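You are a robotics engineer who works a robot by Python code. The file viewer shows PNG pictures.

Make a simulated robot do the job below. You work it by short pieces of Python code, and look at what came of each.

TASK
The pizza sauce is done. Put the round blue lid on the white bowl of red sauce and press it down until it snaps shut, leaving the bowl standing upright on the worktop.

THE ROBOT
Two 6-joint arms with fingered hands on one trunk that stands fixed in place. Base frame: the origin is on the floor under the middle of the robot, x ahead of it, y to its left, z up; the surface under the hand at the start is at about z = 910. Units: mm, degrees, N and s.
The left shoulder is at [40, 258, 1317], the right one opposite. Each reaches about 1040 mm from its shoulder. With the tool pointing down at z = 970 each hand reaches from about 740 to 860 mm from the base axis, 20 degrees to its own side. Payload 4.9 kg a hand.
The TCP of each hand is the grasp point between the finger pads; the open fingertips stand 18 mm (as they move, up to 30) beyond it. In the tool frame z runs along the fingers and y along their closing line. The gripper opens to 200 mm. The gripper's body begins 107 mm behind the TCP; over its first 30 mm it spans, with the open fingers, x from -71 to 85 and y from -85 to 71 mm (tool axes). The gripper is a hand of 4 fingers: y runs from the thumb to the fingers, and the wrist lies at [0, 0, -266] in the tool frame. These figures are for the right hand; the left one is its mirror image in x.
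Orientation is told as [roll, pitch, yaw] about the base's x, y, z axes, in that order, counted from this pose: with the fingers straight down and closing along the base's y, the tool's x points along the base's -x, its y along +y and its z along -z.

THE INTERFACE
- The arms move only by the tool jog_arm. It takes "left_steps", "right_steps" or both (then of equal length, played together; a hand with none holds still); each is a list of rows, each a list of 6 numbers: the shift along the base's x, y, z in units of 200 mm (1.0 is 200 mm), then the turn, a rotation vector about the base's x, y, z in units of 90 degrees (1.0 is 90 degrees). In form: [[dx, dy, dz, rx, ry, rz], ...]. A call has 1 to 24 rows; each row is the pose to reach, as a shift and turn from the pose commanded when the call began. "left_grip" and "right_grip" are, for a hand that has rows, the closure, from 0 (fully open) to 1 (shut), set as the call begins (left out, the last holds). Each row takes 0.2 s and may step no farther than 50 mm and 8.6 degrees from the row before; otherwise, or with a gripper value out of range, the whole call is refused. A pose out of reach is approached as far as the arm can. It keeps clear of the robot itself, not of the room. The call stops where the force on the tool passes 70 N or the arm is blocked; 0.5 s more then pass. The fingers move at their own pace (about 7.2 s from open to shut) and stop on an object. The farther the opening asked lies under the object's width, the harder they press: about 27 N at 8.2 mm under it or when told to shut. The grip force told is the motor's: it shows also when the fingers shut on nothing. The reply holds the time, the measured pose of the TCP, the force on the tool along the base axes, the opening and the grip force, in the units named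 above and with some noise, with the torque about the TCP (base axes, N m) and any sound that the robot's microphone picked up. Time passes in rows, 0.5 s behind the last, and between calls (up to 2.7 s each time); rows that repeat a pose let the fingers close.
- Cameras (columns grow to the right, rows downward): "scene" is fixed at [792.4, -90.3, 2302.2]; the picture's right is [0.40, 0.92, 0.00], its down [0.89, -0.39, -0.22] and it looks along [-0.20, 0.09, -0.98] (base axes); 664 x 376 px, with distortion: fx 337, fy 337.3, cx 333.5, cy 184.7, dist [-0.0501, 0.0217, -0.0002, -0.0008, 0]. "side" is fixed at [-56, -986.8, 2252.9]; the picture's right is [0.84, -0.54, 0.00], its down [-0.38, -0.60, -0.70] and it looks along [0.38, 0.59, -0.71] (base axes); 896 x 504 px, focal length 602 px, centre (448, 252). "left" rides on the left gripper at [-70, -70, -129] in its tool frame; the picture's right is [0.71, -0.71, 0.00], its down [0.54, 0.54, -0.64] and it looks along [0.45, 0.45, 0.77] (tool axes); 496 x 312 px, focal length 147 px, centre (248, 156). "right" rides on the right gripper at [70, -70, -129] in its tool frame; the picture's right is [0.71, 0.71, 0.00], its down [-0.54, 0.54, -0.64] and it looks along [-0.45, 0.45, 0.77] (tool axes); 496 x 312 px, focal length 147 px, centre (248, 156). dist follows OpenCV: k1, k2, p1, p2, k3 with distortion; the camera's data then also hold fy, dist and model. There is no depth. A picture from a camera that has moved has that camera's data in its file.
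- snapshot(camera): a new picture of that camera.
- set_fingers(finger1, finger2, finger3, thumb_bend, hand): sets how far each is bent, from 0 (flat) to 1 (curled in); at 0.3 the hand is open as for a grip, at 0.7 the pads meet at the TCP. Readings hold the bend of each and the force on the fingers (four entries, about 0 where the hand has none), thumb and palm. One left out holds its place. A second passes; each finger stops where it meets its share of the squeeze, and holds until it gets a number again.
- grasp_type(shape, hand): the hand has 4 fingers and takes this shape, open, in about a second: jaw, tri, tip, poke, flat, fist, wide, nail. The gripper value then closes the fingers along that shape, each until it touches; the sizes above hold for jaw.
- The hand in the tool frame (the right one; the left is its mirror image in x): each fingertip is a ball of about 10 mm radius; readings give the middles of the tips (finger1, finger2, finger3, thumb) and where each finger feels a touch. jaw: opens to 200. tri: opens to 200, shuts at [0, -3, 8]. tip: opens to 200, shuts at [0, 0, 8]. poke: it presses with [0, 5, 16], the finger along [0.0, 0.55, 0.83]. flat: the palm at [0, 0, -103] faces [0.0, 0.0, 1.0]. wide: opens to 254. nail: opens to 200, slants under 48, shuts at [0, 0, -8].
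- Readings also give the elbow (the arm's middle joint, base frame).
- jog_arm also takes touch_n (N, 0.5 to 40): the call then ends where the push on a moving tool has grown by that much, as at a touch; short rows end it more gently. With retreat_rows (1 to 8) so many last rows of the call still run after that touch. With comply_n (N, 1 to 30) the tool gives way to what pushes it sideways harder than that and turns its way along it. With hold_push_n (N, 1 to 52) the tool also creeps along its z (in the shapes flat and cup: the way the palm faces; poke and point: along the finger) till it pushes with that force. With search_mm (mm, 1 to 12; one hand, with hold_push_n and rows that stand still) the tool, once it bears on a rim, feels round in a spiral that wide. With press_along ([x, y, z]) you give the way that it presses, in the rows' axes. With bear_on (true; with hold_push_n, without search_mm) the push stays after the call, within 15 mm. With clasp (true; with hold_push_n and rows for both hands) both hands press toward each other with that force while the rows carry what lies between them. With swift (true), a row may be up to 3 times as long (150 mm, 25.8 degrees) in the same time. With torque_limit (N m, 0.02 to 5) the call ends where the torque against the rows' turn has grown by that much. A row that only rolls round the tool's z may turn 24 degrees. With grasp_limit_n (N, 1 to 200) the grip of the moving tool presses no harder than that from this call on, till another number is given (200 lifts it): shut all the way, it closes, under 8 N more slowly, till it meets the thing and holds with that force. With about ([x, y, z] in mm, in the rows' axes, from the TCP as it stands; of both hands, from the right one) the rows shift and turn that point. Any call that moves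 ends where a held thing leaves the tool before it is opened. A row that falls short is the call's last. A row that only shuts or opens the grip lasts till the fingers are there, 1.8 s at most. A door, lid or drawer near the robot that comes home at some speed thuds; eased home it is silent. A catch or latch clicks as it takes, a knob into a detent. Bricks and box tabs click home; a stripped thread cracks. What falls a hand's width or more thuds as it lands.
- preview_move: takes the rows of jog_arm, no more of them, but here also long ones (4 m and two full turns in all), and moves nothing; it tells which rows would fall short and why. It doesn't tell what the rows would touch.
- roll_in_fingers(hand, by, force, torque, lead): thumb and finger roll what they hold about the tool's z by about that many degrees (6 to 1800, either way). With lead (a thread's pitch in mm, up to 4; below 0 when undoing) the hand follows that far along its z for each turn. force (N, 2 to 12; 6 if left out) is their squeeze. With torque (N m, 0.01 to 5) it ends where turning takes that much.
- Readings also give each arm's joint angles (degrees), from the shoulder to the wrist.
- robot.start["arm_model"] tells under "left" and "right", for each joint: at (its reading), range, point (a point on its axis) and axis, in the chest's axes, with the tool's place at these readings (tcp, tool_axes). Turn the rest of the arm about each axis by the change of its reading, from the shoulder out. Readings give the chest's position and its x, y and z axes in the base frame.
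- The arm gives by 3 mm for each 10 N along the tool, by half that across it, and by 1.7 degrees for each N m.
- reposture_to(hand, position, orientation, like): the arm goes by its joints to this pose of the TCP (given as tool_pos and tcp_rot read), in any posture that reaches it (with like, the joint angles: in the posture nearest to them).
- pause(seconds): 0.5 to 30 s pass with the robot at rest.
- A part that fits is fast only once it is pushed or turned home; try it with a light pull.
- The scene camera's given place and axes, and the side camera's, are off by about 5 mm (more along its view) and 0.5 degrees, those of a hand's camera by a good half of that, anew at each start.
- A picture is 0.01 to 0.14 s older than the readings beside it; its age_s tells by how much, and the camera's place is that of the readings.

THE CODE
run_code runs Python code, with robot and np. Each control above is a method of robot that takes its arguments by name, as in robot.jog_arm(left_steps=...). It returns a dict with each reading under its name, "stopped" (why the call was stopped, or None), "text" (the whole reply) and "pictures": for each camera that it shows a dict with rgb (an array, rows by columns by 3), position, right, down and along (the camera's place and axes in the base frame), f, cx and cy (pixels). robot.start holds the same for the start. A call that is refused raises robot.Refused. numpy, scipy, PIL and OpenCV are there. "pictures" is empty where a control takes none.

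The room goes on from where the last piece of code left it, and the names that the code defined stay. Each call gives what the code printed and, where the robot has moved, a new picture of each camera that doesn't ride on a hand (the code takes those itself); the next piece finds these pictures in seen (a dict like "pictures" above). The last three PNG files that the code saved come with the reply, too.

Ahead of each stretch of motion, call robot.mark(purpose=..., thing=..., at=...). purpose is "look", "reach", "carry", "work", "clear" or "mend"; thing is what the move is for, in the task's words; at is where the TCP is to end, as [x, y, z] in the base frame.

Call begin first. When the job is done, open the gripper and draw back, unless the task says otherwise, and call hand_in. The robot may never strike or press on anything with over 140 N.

Request:
begin()

```text
The code runs in /workdir/runs/start0.
t: 0.0
left_tool_pos: [432.9, 662.2, 1404.5]
left_tcp_rot: [0.1, 0.0, 0.1]
left_contact_force: [0.0, 0.0, 0.3]
left_moment: [0.06, 0.03, -0.01]
left_width: 199.8
left_gripper_force: 0.1
left_shape: jaw
left_bend: [0.3, 0.3, 0.3, 0.3]
left_finger forces: [0.0, 0.0, 0.0, 0.0, 0.0, 0.0]
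left_fingertips: [[-109.4, -0.2, 8.4], [0.6, 109.8, 7.8], [110.1, 0.9, 7.8], [-0.2, -110.1, 7.5]]
left_joint angles: [1.0, 130.7, 0.0, 71.2, -97.8, 129.5, -151.3]
left_elbow: [70.3, 539.1, 1559.2]
right_tool_pos: [459.6, -523.5, 1199.6]
right_tcp_rot: [0.1, 0.0, -22.8]
right_contact_force: [0.0, -0.4, -0.6]
right_moment: [0.03, 0.02, 0.02]
right_width: 200.0
right_gripper_force: 0.0
right_shape: jaw
right_bend: [0.3, 0.3, 0.3, 0.3]
right_finger forces: [0.0, 0.0, 0.1, 0.1, 0.0, 0.0]
right_fingertips: [[109.1, -0.2, 7.9], [0.7, 108.7, 8.3], [-108.5, -0.1, 7.8], [0.2, -110.2, 8.5]]
right_joint angles: [2.0, 116.8, 0.0, 105.7, -95.5, 102.5, 94.9]
right_elbow: [66.8, -589.9, 1484.9]
chest position: [0.1, -1.0, 1316.9]
chest axes: [[1.0, 0.0, 0.0], [0.0, 1.0, 0.0], [0.0, 0.0, 1.0]]
at 0 s; pictures: scene, side
```

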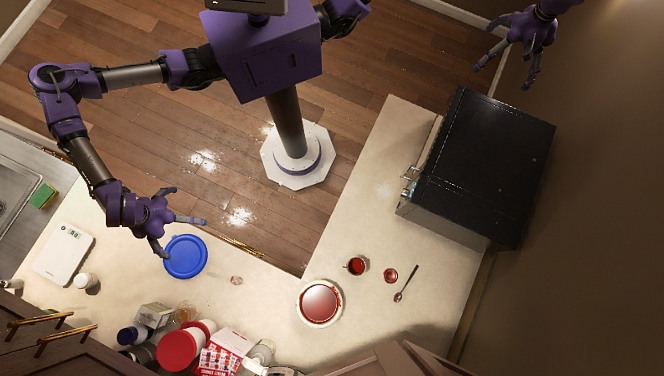

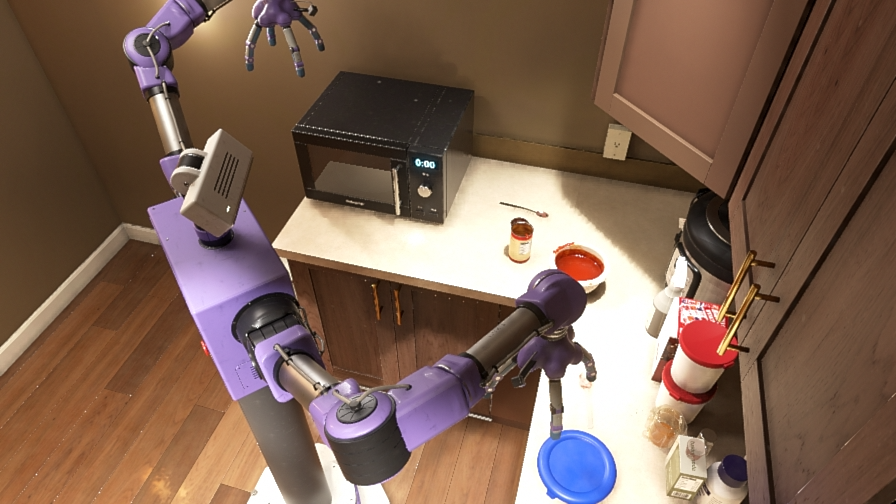

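```python
from PIL import Image
import cv2
print(robot.start.keys())
P=robot.start['pictures']
for k,v in P.items():
    print(k,{a:(b if a!='rgb' else b.shape) for a,b in v.items()})
print(robot.start['arm_model'])
def crop(p,box,s,name):
    im=Image.fromarray(p['rgb']).crop(box); im=im.resize((im.width*s,im.height*s),Image.BICUBIC); im.save(name)
crop(P['scene'],(140,200,440,376),4,'a.png')
crop(P['side'],(480,190,720,504),4,'b.png')
r=robot.snapshot(camera='right'); pr=r['pictures']['right']; print({a:b for a,b in pr.items() if a!='rgb'})
crop(pr,(0,0,496,312),3,'c.png')
```

```text
dict_keys(['stopped', 'text', 't', 'left_tool_pos', 'left_tcp_rot', 'left_contact_force', 'left_moment', 'left_width', 'left_gripper_force', 'left_shape', 'left_bend', 'left_finger forces', 'left_fingertips', 'left_joint angles', 'left_elbow', 'right_tool_pos', 'right_tcp_rot', 'right_contact_force', 'right_moment', 'right_width', 'right_gripper_force', 'right_shape', 'right_bend', 'right_finger forces', 'right_fingertips', 'right_joint angles', 'right_elbow', 'chest position', 'chest axes', 'pictures', 'arm_model'])
scene {'position': array([ 792.4,  -90.3, 2302.2]), 'right': array([0.399 , 0.9169, 0.    ]), 'down': array([ 0.8947, -0.3893, -0.2191]), 'along': array([-0.2009,  0.0874, -0.9757]), 'f': 337.0, 'cx': 333.5, 'cy': 184.7, 'fy': 337.3, 'dist': array([-0.0501,  0.0217, -0.0002, -0.0008,  0.    ]), 'model': 'radial', 'age_s': 0.093, 'rgb': (376, 664, 3)}
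right {'position': array([ 367.3, -560.6, 1329.9]), 'right': array([-0.3796,  0.9252,  0.0029]), 'down': array([0.7094, 0.2891, 0.6428]), 'along': array([ 0.5939,  0.246 , -0.766 ]), 'f': 147.3, 'cx': 248.0, 'cy': 156.0, 'age_s': 0.102, 'rgb': (312, 496, 3)}
left {'position': array([ 500.8,  591. , 1533.5]), 'right': array([-0.7068, -0.7074, -0.0013]), 'down': array([-0.5425,  0.541 ,  0.6426]), 'along': array([-0.4539,  0.4549, -0.7662]), 'f': 147.3, 'cx': 248.0, 'cy': 156.0, 'age_s': 0.113, 'rgb': (312, 496, 3)}
side {'position': array([ -56. , -986.8, 2252.9]), 'right': array([ 0.8435, -0.5371,  0.    ]), 'down': array([-0.3817, -0.5995, -0.7034]), 'along': array([ 0.3778,  0.5934, -0.7108]), 'f': 602.5, 'cx': 448.0, 'cy': 252.0, 'age_s': 0.112, 'rgb': (504, 896, 3)}
{'left': {'at': [1.03, 130.68, 0.0, 71.16, -97.83, 129.54, -151.27], 'range': [[-66.0, 170.0], [-23.0, 147.0], [0.0, 0.0], [2.0, 144.0], [-164.0, 164.0], [-164.0, 164.0], [-172.0, 172.0]], 'point': [[40.0, 181.6, 0.0], [40.0, 258.1, 0.0], [38.7, 343.0, 73.0], [68.4, 541.1, 243.8], [177.5, 595.8, 292.8], [432.4, 662.0, 354.3], [432.5, 662.0, 299.3]], 'axis': [[0.0, -1.0, 0.0], [0.9998, 0.0, 0.0179], [0.0, 0.0, 0.0], [0.0136, 0.6519, -0.7582], [-0.9425, -0.2449, -0.2274], [-0.7594, 0.4163, 0.5], [-0.0003, 0.0, 1.0]], 'slides': [False, False, False, False, False, False, False], 'tcp': [432.5, 662.0, 88.6], 'tool_axes': [[-1.0, 0.0, -0.0003], [0.0, 1.0, 0.0], [0.0003, 0.0, -1.0]]}, 'right': {'at': [2.04, 116.8, 0.0, 105.74, -95.49, 102.49, 94.86], 'range': [[-66.0, 170.0], [-23.0, 147.0], [0.0, 0.0], [2.0, 144.0], [-164.0, 164.0], [-164.0, 164.0], [-172.0, 172.0]], 'point': [[40.0, -181.7, 0.0], [40.0, -258.1, 0.0], [38.2, -358.0, 50.4], [66.8, -591.2, 169.3], [198.1, -588.5, 172.7], [459.5, -523.0, 148.9], [459.5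, -523.0, 93.9]], 'axis': [[0.0, -1.0, 0.0], [-0.9994, 0.0, -0.0356], [0.0, 0.0, 0.0], [-0.0318, 0.4509, 0.892], [0.9662, 0.2421, -0.088], [0.2656, 0.8242, -0.5002], [0.0, 0.0, -1.0]], 'slides': [False, False, False, False, False, False, False], 'tcp': [459.5, -523.0, -116.9], 'tool_axes': [[-0.9224, 0.3863, 0.0], [0.3863, 0.9224, 0.0], [0.0, 0.0, -1.0]]}}
{'position': array([ 367.3, -560.6, 1329.9]), 'right': array([-0.3796,  0.9252,  0.0029]), 'down': array([0.7094, 0.2891, 0.6428]), 'along': array([ 0.5939,  0.246 , -0.766 ]), 'f': 147.3, 'cx': 248.0, 'cy': 156.0, 'age_s': 0.102}
at 0 s; pictures: a.png, b.png, c.png
```

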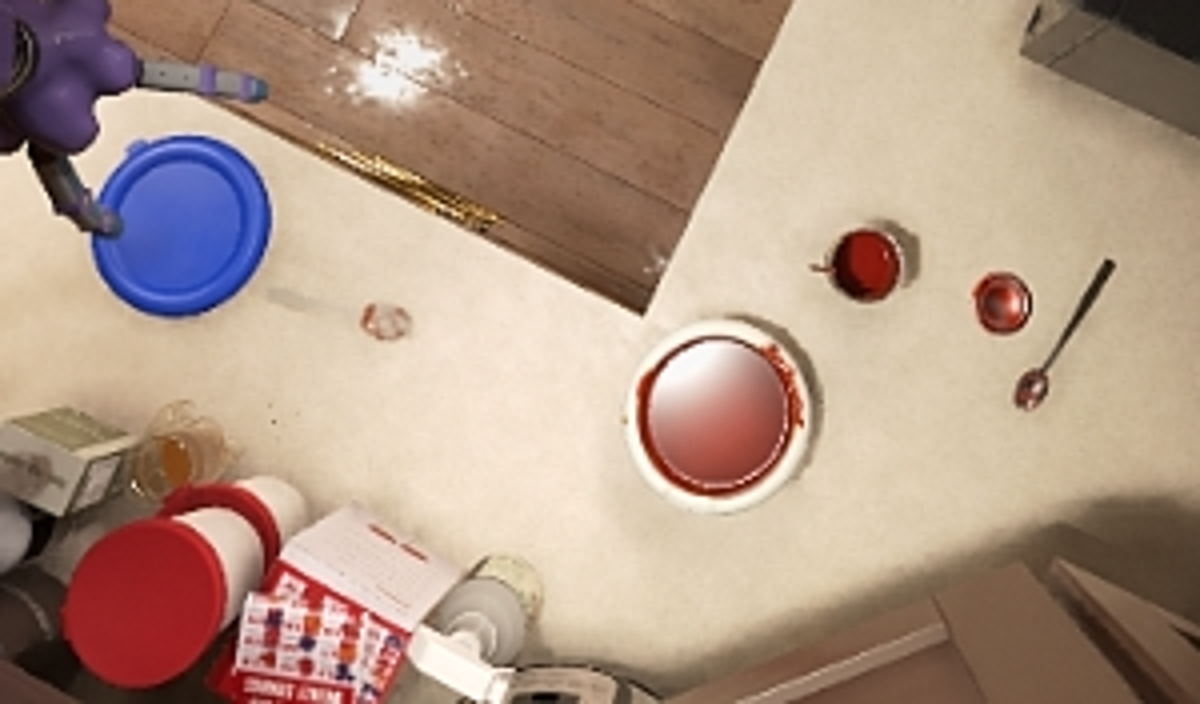

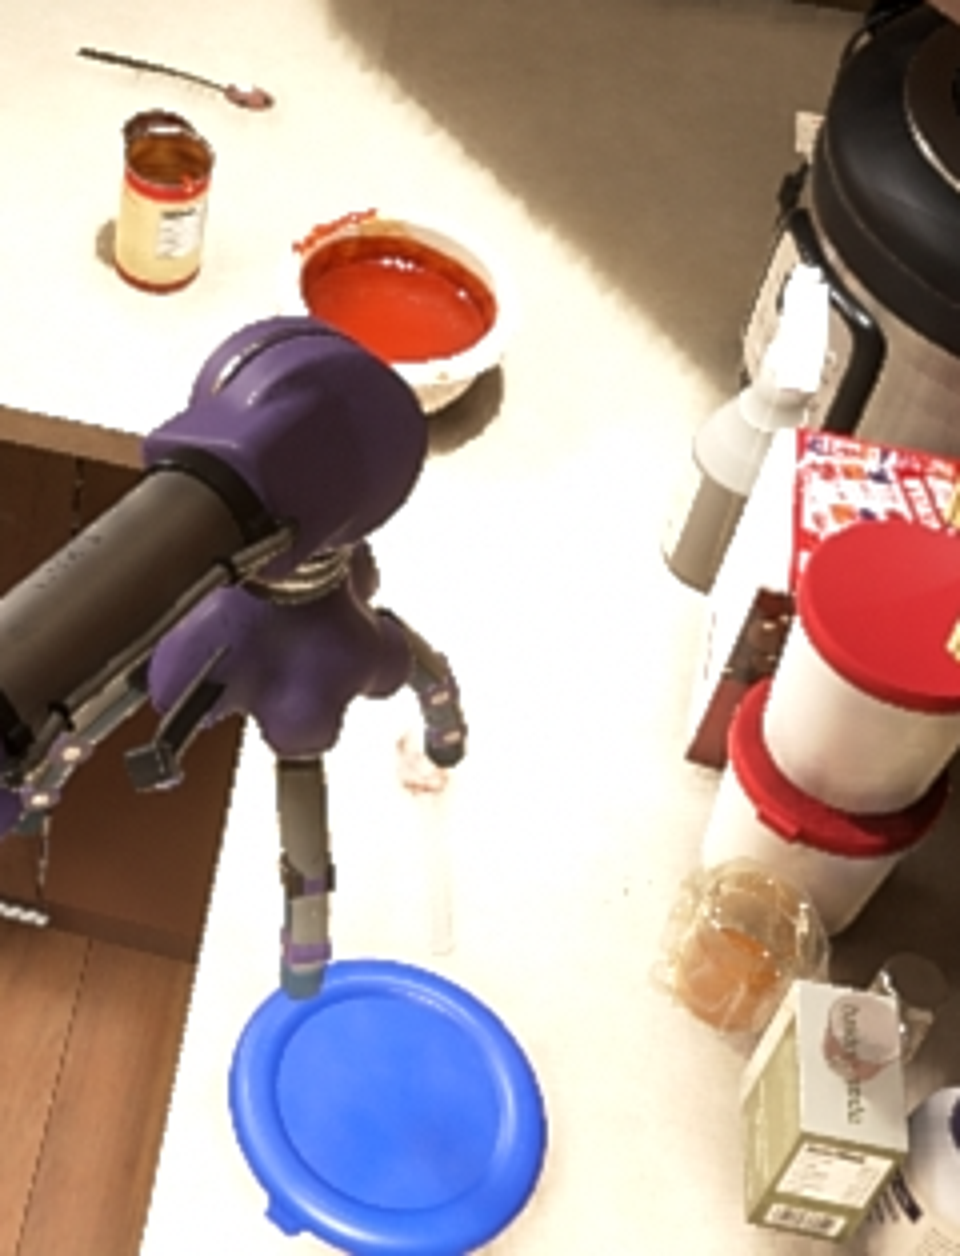

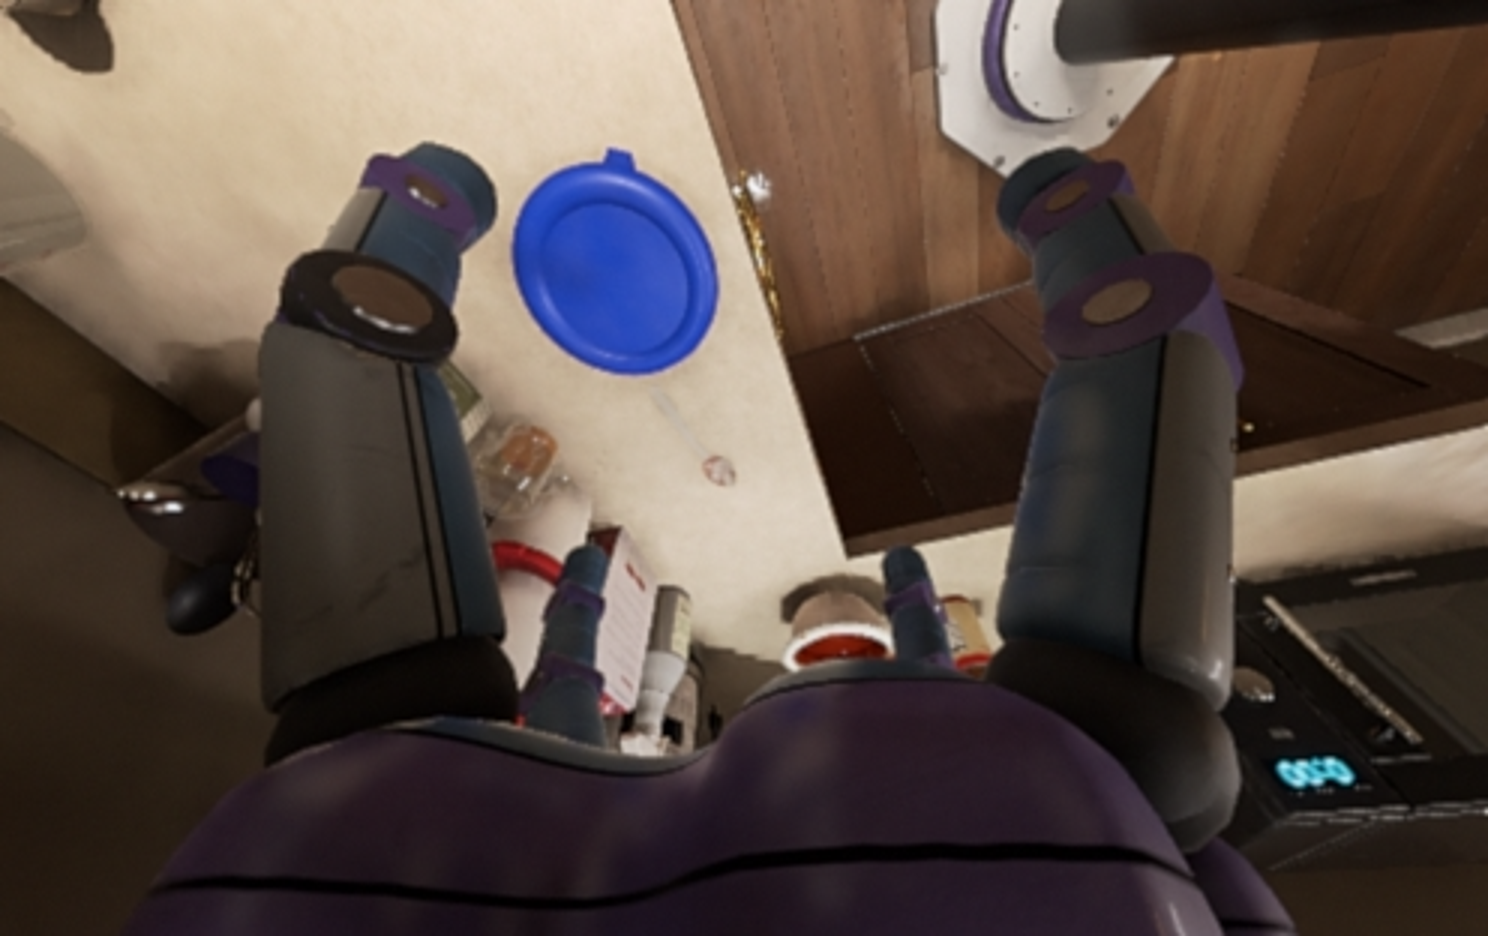

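```python
from scipy.optimize import least_squares
def proj(p,X):
    X=np.atleast_2d(X).astype(float); d=X-p['position']
    x=d@p['right']/(d@p['along']); y=d@p['down']/(d@p['along'])
    if 'dist' in p:
        k1,k2,p1,p2,k3=p['dist']; r2=x*x+y*y; s=1+k1*r2+k2*r2**2+k3*r2**3
        x,y=x*s+2*p1*x*y+p2*(r2+2*x*x), y*s+p1*(r2+2*y*y)+2*p2*x*y
    return np.c_[p['f']*x+p['cx'],p.get('fy',p['f'])*y+p['cy']]
def ray(p,uv):
    uv=np.atleast_2d(uv).astype(float)
    if 'dist' in p:
        K=np.array([[p['f'],0,p['cx']],[0,p['fy'],p['cy']],[0,0,1]])
        n=cv2.undistortPoints(uv[:,None,:],K,np.array(p['dist']))[:,0]
    else: n=(uv-[p['cx'],p['cy']])/p['f']
    return n[:,:1]*p['right']+n[:,1:]*p['down']+p['along']
def onz(p,uv,z):
    d=ray(p,uv); return p['position']+d*((z-p['position'][2])/d[:,2:3])
def avg(cam,n=6):
    ps=[robot.snapshot(camera=cam)['pictures'][cam] for i in range(n)]
    p=dict(ps[-1]); p['rgb']=np.mean([q['rgb'] for q in ps],0).round().astype(np.uint8); 
    for k in ['position','right','down','along']: p[k]=np.mean([q[k] for q in ps],0)
    return p
A={c:avg(c) for c in ['scene','side','right','left']}
from skimage import measure
```

```text
Traceback (most recent call last):
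  File "code2", line 25, in <module>
    from skimage import measure
ModuleNotFoundError: No module named 'skimage'
at 0 s; pictures: none, as the robot has not moved
```

```python
def bluecont(p,seed,S=6,thr=None):
    im=cv2.resize(p['rgb'].astype(np.float32),None,fx=S,fy=S,interpolation=cv2.INTER_CUBIC)
    b=im[...,2]-im[...,0]
    m=(b>(thr if thr is not None else 55)).astype(np.uint8)
    n,l=cv2.connectedComponents(m); k=l[int(seed[1]*S),int(seed[0]*S)]
    c=max(cv2.findContours((l==k).astype(np.uint8),cv2.RETR_EXTERNAL,cv2.CHAIN_APPROX_NONE)[0],key=len)[:,0]
    return (c+0.5)/S-0.5
def fitc(xy,fs=1.0):
    c=xy.mean(0); r=np.linalg.norm(xy-c,axis=1).mean()
    s=least_squares(lambda q:np.linalg.norm(xy-q[:2],axis=1)-q[2],[*c,r],loss='cauchy',f_scale=fs)
    return s.x,np.median(np.abs(s.fun))
C={}
for c,seed in [('scene',(186,256)),('side',(577,467)),('right',(205,90))]:
    C[c]=bluecont(A[c],seed)
    for z in (910,915,920,925,930):
        for off in (0,0.5):
            xy=onz(A[c],C[c]+off,z)[:,:2]
            f,e=fitc(xy); d=np.linalg.norm(xy-f[:2],axis=1); i=d.argmax()
            print(c,z,off,f.round(1),round(e,2),'tab',d[i].round(1),np.degrees(np.arctan2(*(xy[i]-f[:2])[::-1])).round())
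crop(A['scene'],(285,268,355,338),14,'a.png')
crop(A['side'],(540,230,620,310),12,'b.png')
crop(A['right'],(245,180,325,240),12,'c.png')
```

```text
scene 910 0 [ 535.4 -640.6   90.1] 0.74 tab 97.4 -167.0
scene 910 0.5 [ 538.1 -639.4   90. ] 0.74 tab 97.3 -167.0
scene 915 0 [ 536.3 -638.7   89.8] 0.73 tab 97.0 -167.0
scene 915 0.5 [ 539.  -637.4   89.7] 0.74 tab 96.9 -167.0
scene 920 0 [ 537.2 -636.7   89.4] 0.73 tab 96.7 -167.0
scene 920 0.5 [ 539.9 -635.4   89.4] 0.74 tab 96.6 -167.0
scene 925 0 [ 538.1 -634.7   89.1] 0.73 tab 96.3 -167.0
scene 925 0.5 [ 540.8 -633.4   89.1] 0.73 tab 96.2 -167.0
scene 930 0 [ 539.1 -632.7   88.8] 0.73 tab 96.0 -167.0
scene 930 0.5 [ 541.7 -631.5   88.7] 0.73 tab 95.9 -167.0
side 910 0 [ 534.2 -613.2   91. ] 0.7 tab 102.1 -170.0
side 910 0.5 [ 534.4 -614.7   90.9] 0.71 tab 102.0 -170.0
side 915 0 [ 532.  -614.6   90.6] 0.7 tab 101.7 -170.0
side 915 0.5 [ 532.2 -616.1   90.5] 0.71 tab 101.6 -170.0
side 920 0 [ 529.8 -616.    90.3] 0.7 tab 101.3 -170.0
side 920 0.5 [ 530.  -617.5   90.2] 0.7 tab 101.3 -170.0
side 925 0 [ 527.6 -617.4   89.9] 0.7 tab 100.9 -170.0
side 925 0.5 [ 527.8 -618.9   89.9] 0.7 tab 100.9 -170.0
side 930 0 [ 525.4 -618.8   89.6] 0.69 tab 100.6 -170.0
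side 930 0.5 [ 525.6 -620.3   89.5] 0.7 tab 100.5 -170.0
right 910 0 [ 531.6 -618.1   90.9] 0.27 tab 101.3 -171.0
right 910 0.5 [ 532.4 -616.5   91.1] 0.32 tab 101.6 -171.0
right 915 0 [ 529.7 -617.4   89.8] 0.27 tab 100.1 -171.0
right 915 0.5 [ 530.5 -615.9   90.1] 0.32 tab 100.4 -171.0
right 920 0 [ 527.7 -616.7   88.7] 0.26 tab 98.9 -171.0
right 920 0.5 [ 528.5 -615.2   89. ] 0.31 tab 99.2 -171.0
right 925 0 [ 525.7 -616.    87.6] 0.26 tab 97.6 -171.0
right 925 0.5 [ 526.5 -614.5   87.9] 0.31 tab 98.0 -171.0
right 930 0 [ 523.8 -615.4   86.5] 0.26 tab 96.4 -171.0
right 930 0.5 [ 524.6 -613.9   86.8] 0.3 tab 96.8 -171.0
at 0 s; pictures: a.png, b.png, c.png
```

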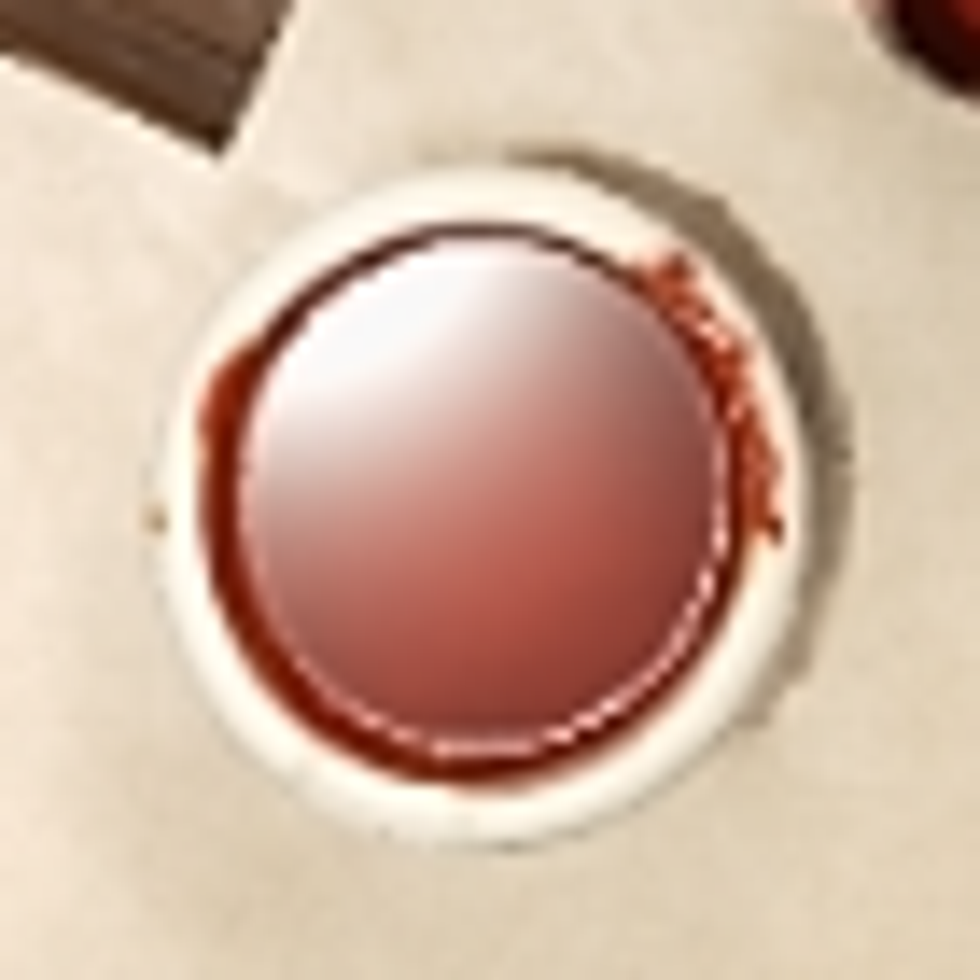

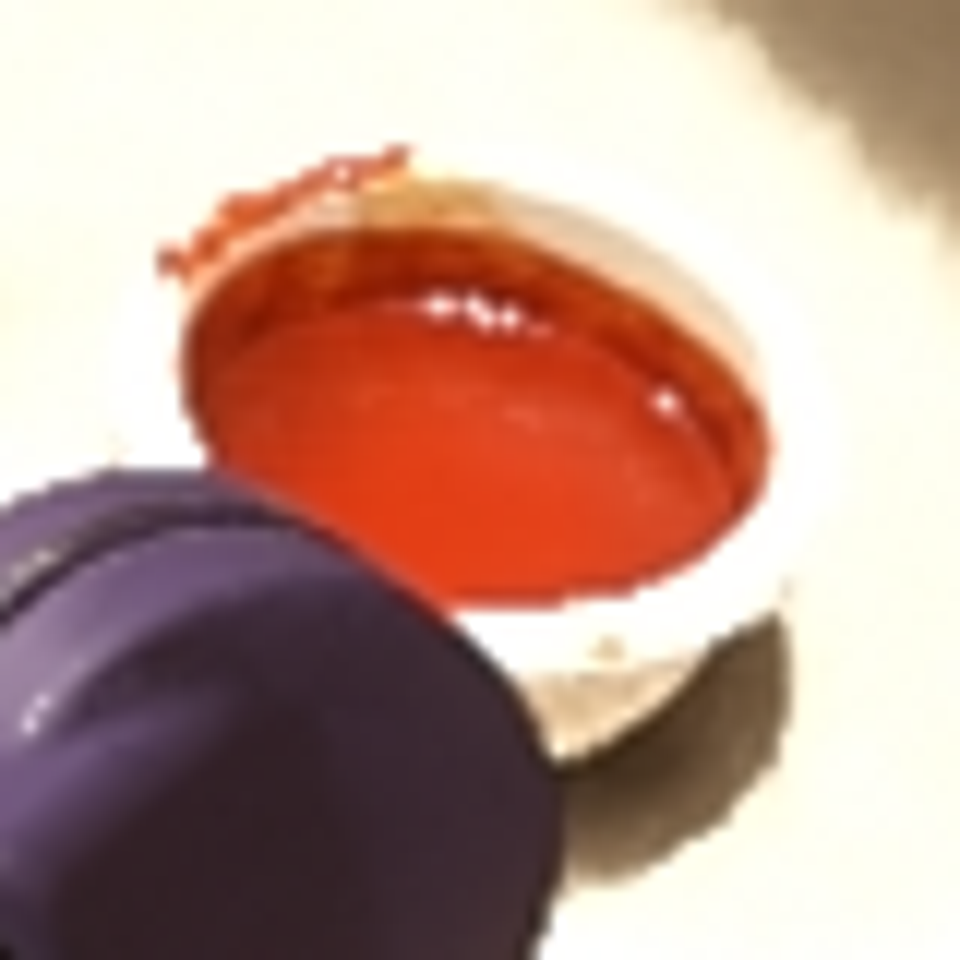

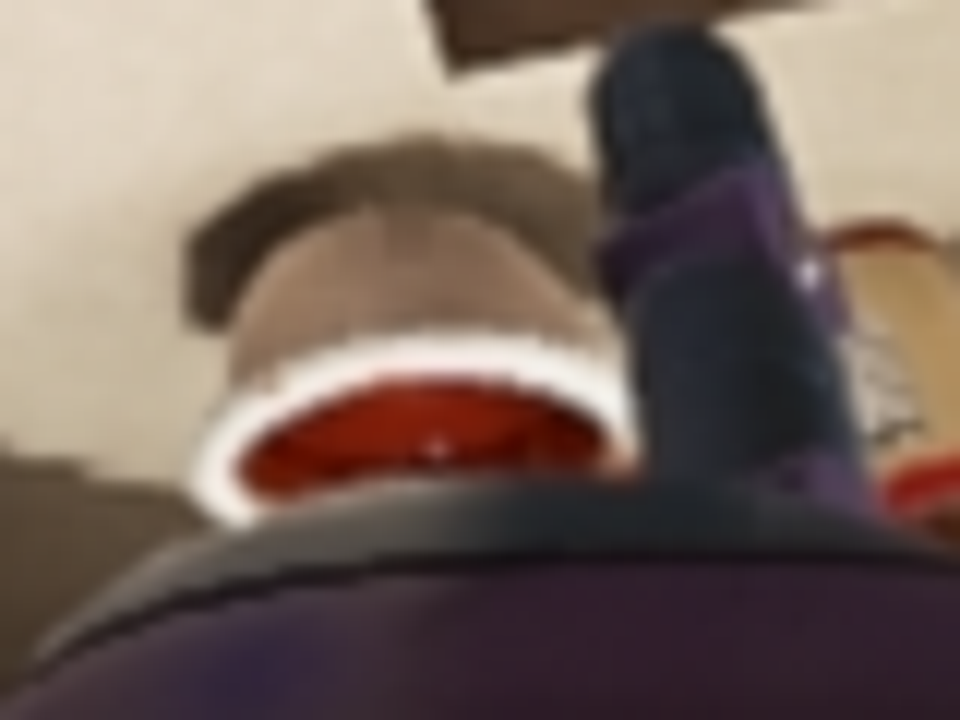

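```python
sc=np.array([(480,165),(600,183),(720,265),(780,380),(803,500),(780,630),(700,765),(600,832),(490,848),(380,830),(260,755),(180,640),(153,500),(190,350),(320,212)])/14+[285,268]-0.5
sd_in=np.array([(178,360),(200,285),(280,215),(440,178),(560,200),(680,275),(755,370),(772,450),(740,530),(650,585),(520,606),(205,455)])/12+[540,230]-0.5
sd_out=np.array([(105,360),(130,280),(520,128),(660,180),(780,290),(840,440),(800,570),(700,650),(600,675),(520,678)])/12+[540,230]-0.5
rt=np.array([(188,485),(215,425),(290,370),(380,338),(470,330),(560,350),(620,385),(225,525)])/12+[245,180]-0.5
rt_in=np.array([(237,470),(280,420),(370,382),(460,372),(540,385),(610,435),(255,500)])/12+[245,180]-0.5
for z in (970,980,990,1000,1010,1020):
    print(z,[ (fitc(onz(A[c],u+0.5,z)[:,:2],5)[0]).round(1) for c,u in (('scene',sc),('side',sd_in),('side',sd_out),('right',rt),('right',rt_in))])
# counter corner
print(onz(A['scene'],np.array([222,160])/14+[285,268],910), onz(A['right'],np.array([450,78])/12+[245,180],910))
crop(A['side'],(527,420,627,504),12,'a.png')
crop(A['right'],(160,40,250,135),11,'b.png')
crop(A['left'],(0,0,496,312),3,'c.png')
```

```text
970 [array([ 919.3, -203.7,   88.3]), array([ 929.2, -160.1,   72.2]), array([ 928.6, -161.9,   91.4]), array([ 958.9, -146.9,   94.2]), array([ 964.4, -139.8,   75.5])]
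980 [array([ 918.3, -202.9,   87.6]), array([ 921.5, -166.5,   71.6]), array([ 921. , -168.3,   90.7]), array([ 942.5, -158.3,   91.6]), array([ 947.8, -151.5,   73.4])]
990 [array([ 917.4, -202. ,   87. ]), array([ 913.8, -172.9,   71.1]), array([ 913.3, -174.8,   90. ]), array([ 926.1, -169.8,   88.9]), array([ 931.2, -163.2,   71.3])]
1000 [array([ 916.4, -201.2,   86.3]), array([ 906.1, -179.4,   70.5]), array([ 905.6, -181.2,   89.3]), array([ 909.6, -181.3,   86.3]), array([ 914.6, -174.9,   69.2])]
1010 [array([ 915.5, -200.3,   85.6]), array([ 898.4, -185.8,   69.9]), array([ 898. , -187.6,   88.6]), array([ 893.2, -192.8,   83.7]), array([ 898. , -186.6,   67.1])]
1020 [array([ 914.5, -199.4,   85. ]), array([ 890.8, -192.3,   69.4]), array([ 890.3, -194. ,   87.9]), array([ 876.7, -204.2,   81.1]), array([ 881.5, -198.3,   65. ])]
[[ 809.40610278 -239.96294312  910.        ]] [[ 800.25614188 -213.53541812  910.        ]]
at 0 s; pictures: a.png, b.png, c.png
```

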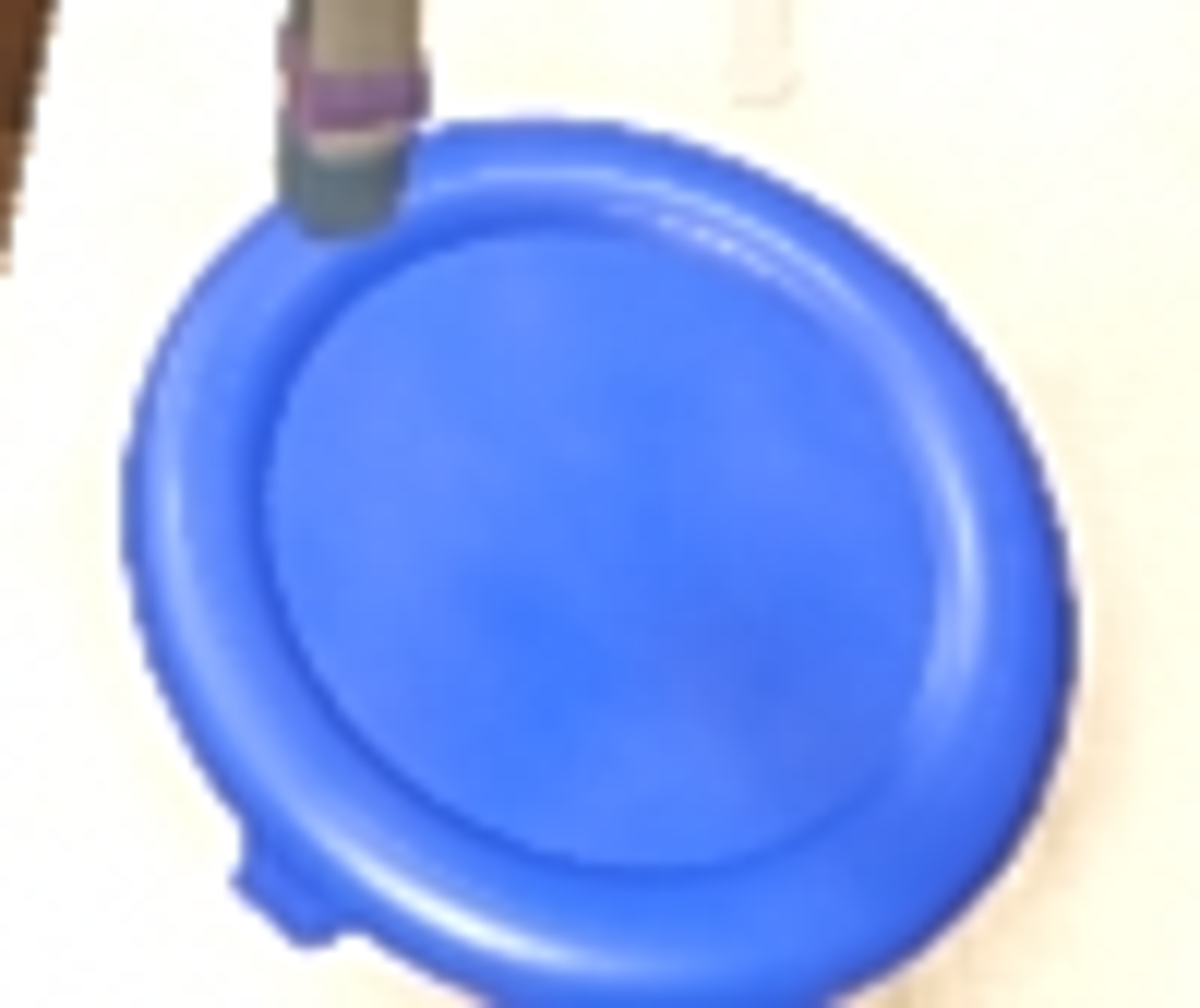

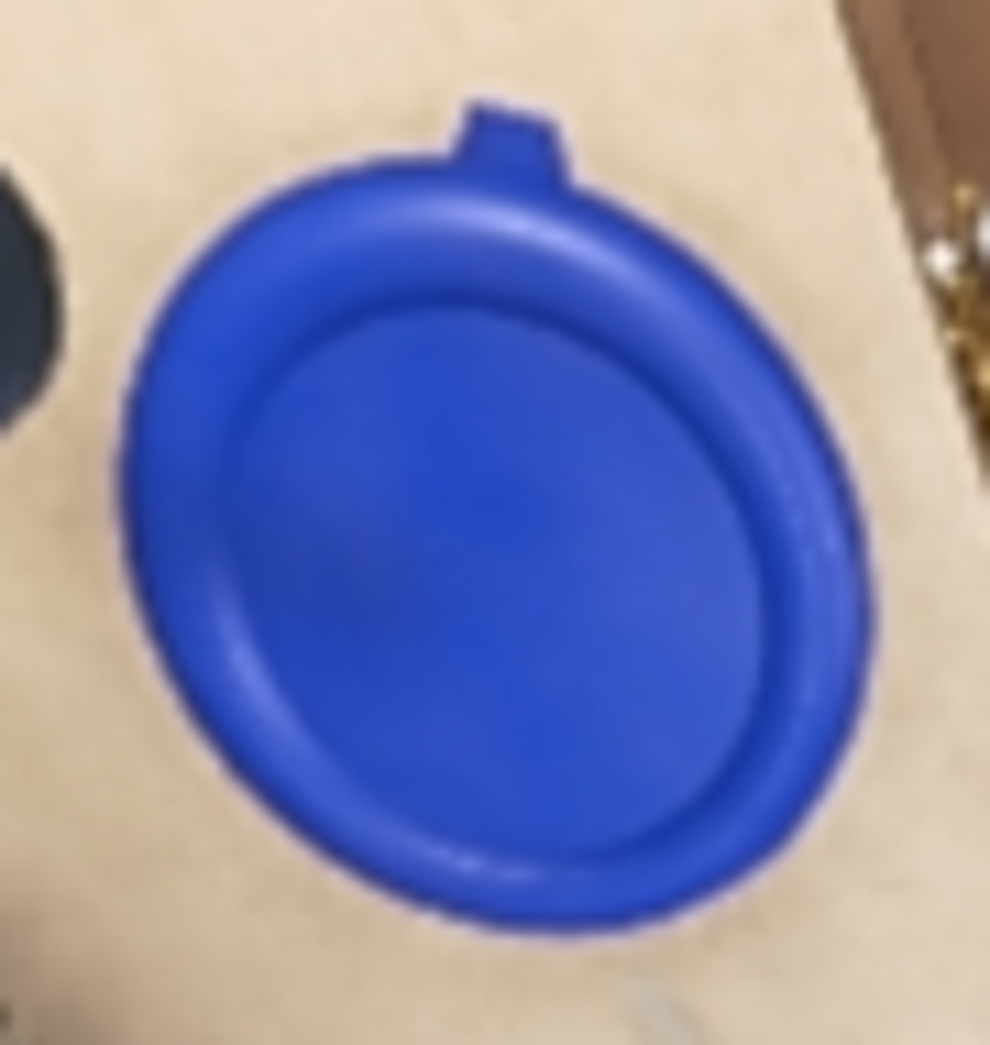

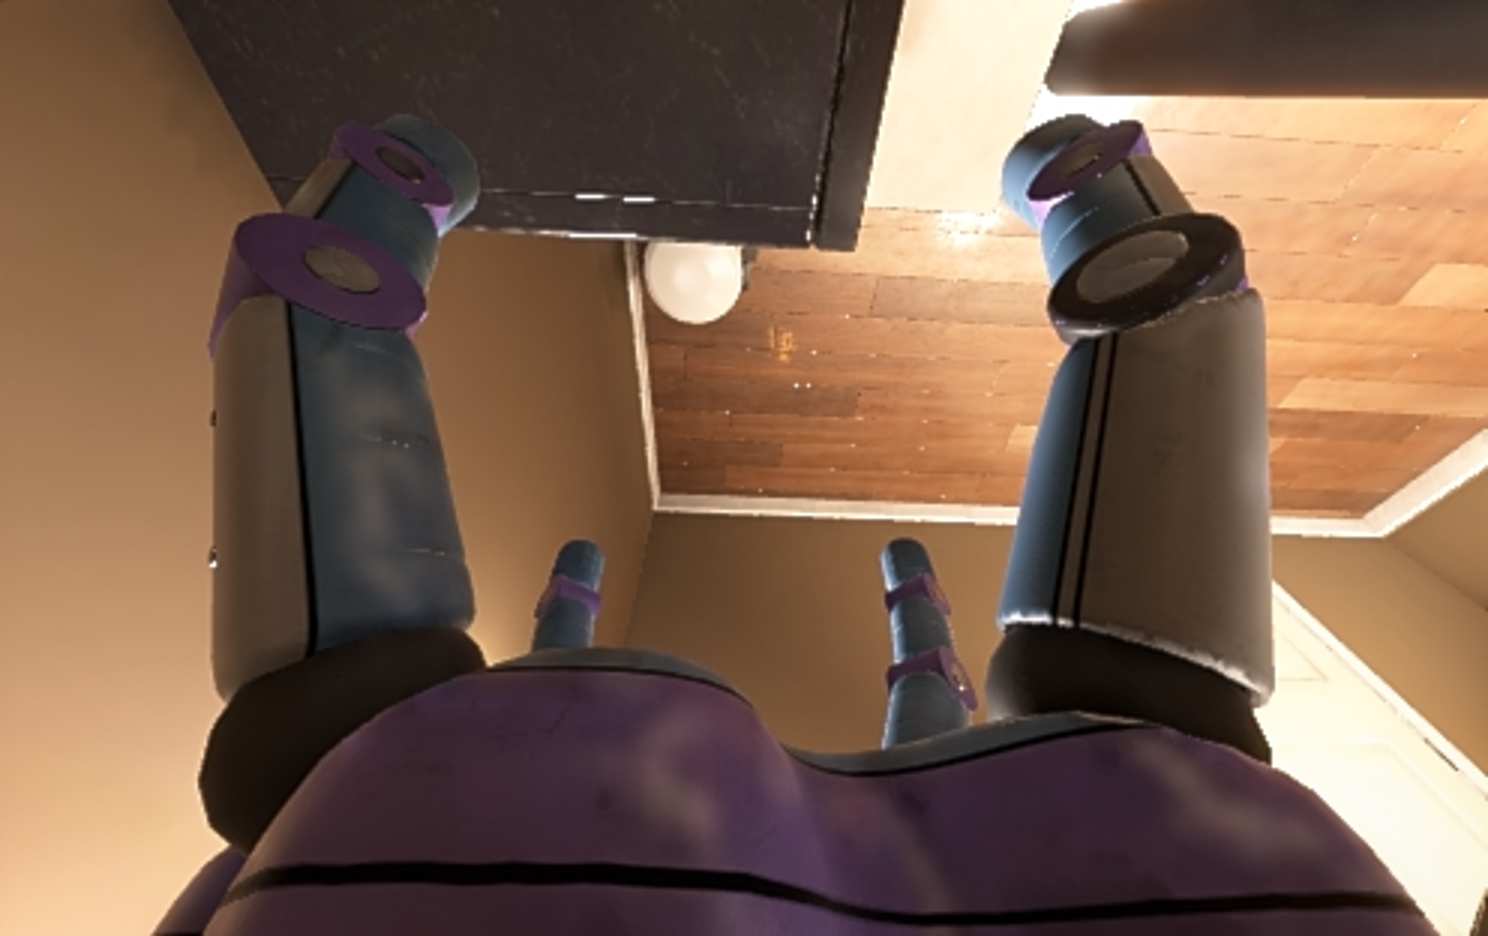

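```python
from scipy.spatial.transform import Rotation as Rot, Slerp
R0=np.diag([-1.,1,-1])
def Rof(rpy): return Rot.from_euler('xyz',rpy,degrees=True).as_matrix()@R0
def Rt(yaw,tilt): return Rof([0,-tilt,yaw])
am=robot.start['arm_model']['right']; chest=np.array([0,0,1317.])
def fk(q):
    T=np.eye(4); pts=[]
    for i in range(7):
        a=np.array(am['axis'][i]); p=np.array(am['point'][i])
        pts.append(T[:3,:3]@p+T[:3,3]+chest)
        if np.linalg.norm(a)<.5: continue
        R=Rot.from_rotvec(a/np.linalg.norm(a)*np.radians(q[i]-am['at'][i])).as_matrix()
        M=np.eye(4); M[:3,:3]=R; M[:3,3]=p-R@p; T=T@M
    return T[:3,:3]@am['tcp']+T[:3,3]+chest, T[:3,:3]@np.array(am['tool_axes']).T, np.array(pts)
idx=[0,1,3,4,5,6]; rg=np.array(am['range'])[idx]
def ik(p,R,q0):
    def full(x):
        q=np.zeros(7); q[idx]=x; return q
    def f(x):
        a,b,_=fk(full(x)); return np.r_[a-p,300*Rot.from_matrix(b@R.T).as_rotvec()]
    s=least_squares(f,np.clip(np.array(q0)[idx],rg[:,0]+.01,rg[:,1]-.01),bounds=(rg[:,0],rg[:,1]))
    return full(s.x),np.linalg.norm(s.fun)
print(Rt(0,25)[:,2])
for t in (0,15,20,23,25,28,30,35,40):
    q,e=ik(np.array([529,-616,930.]),Rt(-46,t),am['at'])
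    q2,e2=ik(np.array([903,-180,1012.]),Rt(5,t),q)
    q3,e3=ik(np.array([903,-180,1060.]),Rt(5,t),q2)
    print(t,q.round(),round(e,1),q2.round(),round(e2,1),q3.round(),round(e3,1))
# counter edge from right camera
p=A['right']; g=p['rgb'].astype(float).sum(2); E=[]
for v in list(range(2,52,3))+list(range(122,180,3)):
    u0=int(224+(v/185)*(282-224)); row=g[v,u0-7:u0+8]; hi=row[:3].mean(); lo=row[-3:].mean()
    E.append((u0-7+np.clip((row-lo)/(hi-lo),0,1).sum(),v+.5))
E=onz(p,np.array(E),910)[:,:2]; m=E.mean(0); d=np.linalg.svd(E-m)[2][0]; n=np.array([d[1],-d[0]])
print(m,d,np.degrees(np.arctan2(d[1],d[0])),((E-m)@n).round(1),'lid dist',(np.array([529.5,-615.6])-m)@n)
```

```text
[ 0.42261826  0.         -0.90630779]
0 [  13.   58.    0.   87. -164.  123.   91.] 16.6 [  79.    5.    0.    2. -164.   75.   48.] 204.3 [  82.    5.    0.    2. -164.   78.   48.] 213.8
15 [ -37.  117.    0.   98. -100.   50.  146.] 0.0 [ -44.  147.    0.   99. -107.  -18.  172.] 307.0 [ -40.  147.    0.  101. -108.  -16.  172.] 304.7
20 [ -35.  114.    0.  102. -114.   51.  154.] 0.0 [ -44.  147.    0.   99. -107.  -19.  172.] 295.8 [ -40.  147.    0.  100. -107.  -17.  172.] 292.6
23 [ -34.  112.    0.  105. -122.   53.  159.] 0.0 [ -44.  147.    0.   98. -106.  -20.  172.] 289.8 [ -40.  147.    0.  100. -107.  -18.  172.] 286.0
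25 [ -33.  110.    0.  106. -127.   54.  162.] 0.0 [ -45.  147.    0.   98. -105.  -20.  171.] 286.1 [ -41.  147.    0.   99. -107.  -19.  172.] 281.9
28 [ -32.  108.    0.  108. -135.   56.  165.] 0.0 [-45. 147.   0.  98. -97. -21. 162.] 280.9 [ -41.  147.    0.   99. -105.  -19.  171.] 276.2
30 [ -32.  107.    0.  109. -139.   58.  167.] 0.0 [-45. 147.   0.  99. -92. -21. 157.] 277.5 [ -41.  147.    0.   99. -100.  -20.  165.] 272.7
35 [ -32.  104.    0.  112. -151.   61.  172.] 0.3 [-45. 147.   0.  99. -81. -23. 146.] 269.7 [-41. 147.   0. 100. -87. -21. 152.] 264.3
40 [ -31.   97.    0.  114. -163.   67.  172.] 3.1 [-46. 147.   0. 100. -72. -26. 137.] 262.6 [-42. 147.   0. 101. -76. -23. 141.] 256.8
[ 519.58769977 -462.57799402] [0.74705601 0.66476109] 41.66399975322615 [ 0.3  0.4  0.3  0.1 -0.4 -0.3  0.1  0.1 -0.2 -0.2 -0.3  0.   0.5  0.1
  0.   0.3  0.   0.1 -0.  -0.2 -0.1 -0.3 -0.3 -0.3 -0.6 -0.1  0.1  0.1
 -0.  -0.2 -0.3 -0.1 -0.2 -0.   0.4  0.3  1. ] lid dist 120.90532142758732
at 0 s; pictures: none, as the robot has not moved
```

```python
rng=np.random.default_rng(0)
def allik(p,R,n=25):
    out=[];best=1e9
    for i in range(n):
        q0=np.zeros(7); q0[idx]=rng.uniform(rg[:,0],rg[:,1]); q,e=ik(np.array(p,float),R,q0); best=min(best,e)
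        if e<.5 and not any(np.abs(q-o).max()<2 for o in out): out.append(q)
    return out,best
for t in (20,25,30,35):
    for nm,p,y in (('lid',[529,-616,930],-48),('bowl',[903,-180,1012],5),('bowl',[903,-180,1012],-15),('bowl',[903,-180,1012],25)):
        o,b=allik(p,Rt(y,t),14); print(t,nm,y,round(b,1),[ (q[idx].round().tolist(),fk(q)[2][3].round().tolist()) for q in o])
```

```text
20 lid -48 0.0 [([-0.0, 65.0, 102.0, -164.0, 102.0, 117.0], [72.0, -596.0, 1158.0]), ([-0.0, 65.0, 102.0, 80.0, -102.0, 1.0], [72.0, -596.0, 1158.0]), ([-35.0, 115.0, 102.0, 94.0, -51.0, 4.0], [159.0, -596.0, 1427.0]), ([-35.0, 115.0, 102.0, -113.0, 51.0, 157.0], [159.0, -596.0, 1427.0])]
20 bowl 5 3.0 []
20 bowl -15 7.8 []
20 bowl 25 7.6 []
25 lid -48 0.0 [([-5.0, 68.0, 106.0, 74.0, -96.0, 3.0], [61.0, -604.0, 1174.0]), ([-5.0, 68.0, 106.0, -164.0, 96.0, 125.0], [61.0, -604.0, 1174.0]), ([-34.0, 112.0, 106.0, 82.0, -53.0, 13.0], [146.0, -604.0, 1415.0])]
25 bowl 5 0.0 [([68.0, -5.0, 34.0, 25.0, -91.0, -63.0], [396.0, -223.0, 1206.0]), ([68.0, -5.0, 34.0, 151.0, 91.0, 63.0], [396.0, -223.0, 1206.0])]
25 bowl -15 0.0 [([71.0, -8.0, 27.0, 141.0, 90.0, 87.0], [400.0, -204.0, 1228.0]), ([71.0, -8.0, 27.0, 14.0, -90.0, -41.0], [400.0, -204.0, 1228.0])]
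25 bowl 25 0.0 [([71.0, -2.0, 27.0, 162.0, 90.0, 40.0], [403.0, -243.0, 1227.0]), ([71.0, -2.0, 27.0, 36.0, -90.0, -87.0], [403.0, -243.0, 1227.0])]
30 lid -48 0.0 [([-34.0, 110.0, 109.0, 72.0, -57.0, 22.0], [137.0, -610.0, 1403.0]), ([-9.0, 70.0, 109.0, 67.0, -91.0, 7.0], [53.0, -610.0, 1188.0])]
30 bowl 5 0.0 [([61.0, -6.0, 45.0, 24.0, -91.0, -64.0], [380.0, -221.0, 1165.0]), ([61.0, -6.0, 45.0, 151.0, 91.0, 62.0], [380.0, -221.0, 1165.0])]
30 bowl -15 0.0 [([63.0, -9.0, 40.0, 11.0, -90.0, -41.0], [384.0, -198.0, 1181.0])]
30 bowl 25 0.0 [([64.0, -2.0, 40.0, 38.0, -91.0, -87.0], [388.0, -246.0, 1180.0])]
35 lid -48 0.0 [([-13.0, 72.0, 112.0, 60.0, -87.0, 11.0], [46.0, -613.0, 1197.0])]
35 bowl 5 0.0 [([56.0, -6.0, 53.0, 23.0, -88.0, -66.0], [365.0, -220.0, 1134.0]), ([56.0, -6.0, 53.0, 152.0, 88.0, 63.0], [365.0, -220.0, 1134.0])]
35 bowl -15 0.0 [([58.0, -10.0, 48.0, 136.0, 88.0, 86.0], [368.0, -192.0, 1149.0]), ([58.0, -10.0, 48.0, 7.0, -88.0, -42.0], [368.0, -192.0, 1149.0])]
35 bowl 25 0.0 [([58.0, -1.0, 48.0, 39.0, -89.0, -88.0], [374.0, -250.0, 1148.0])]
at 0 s; pictures: none, as the robot has not moved
```

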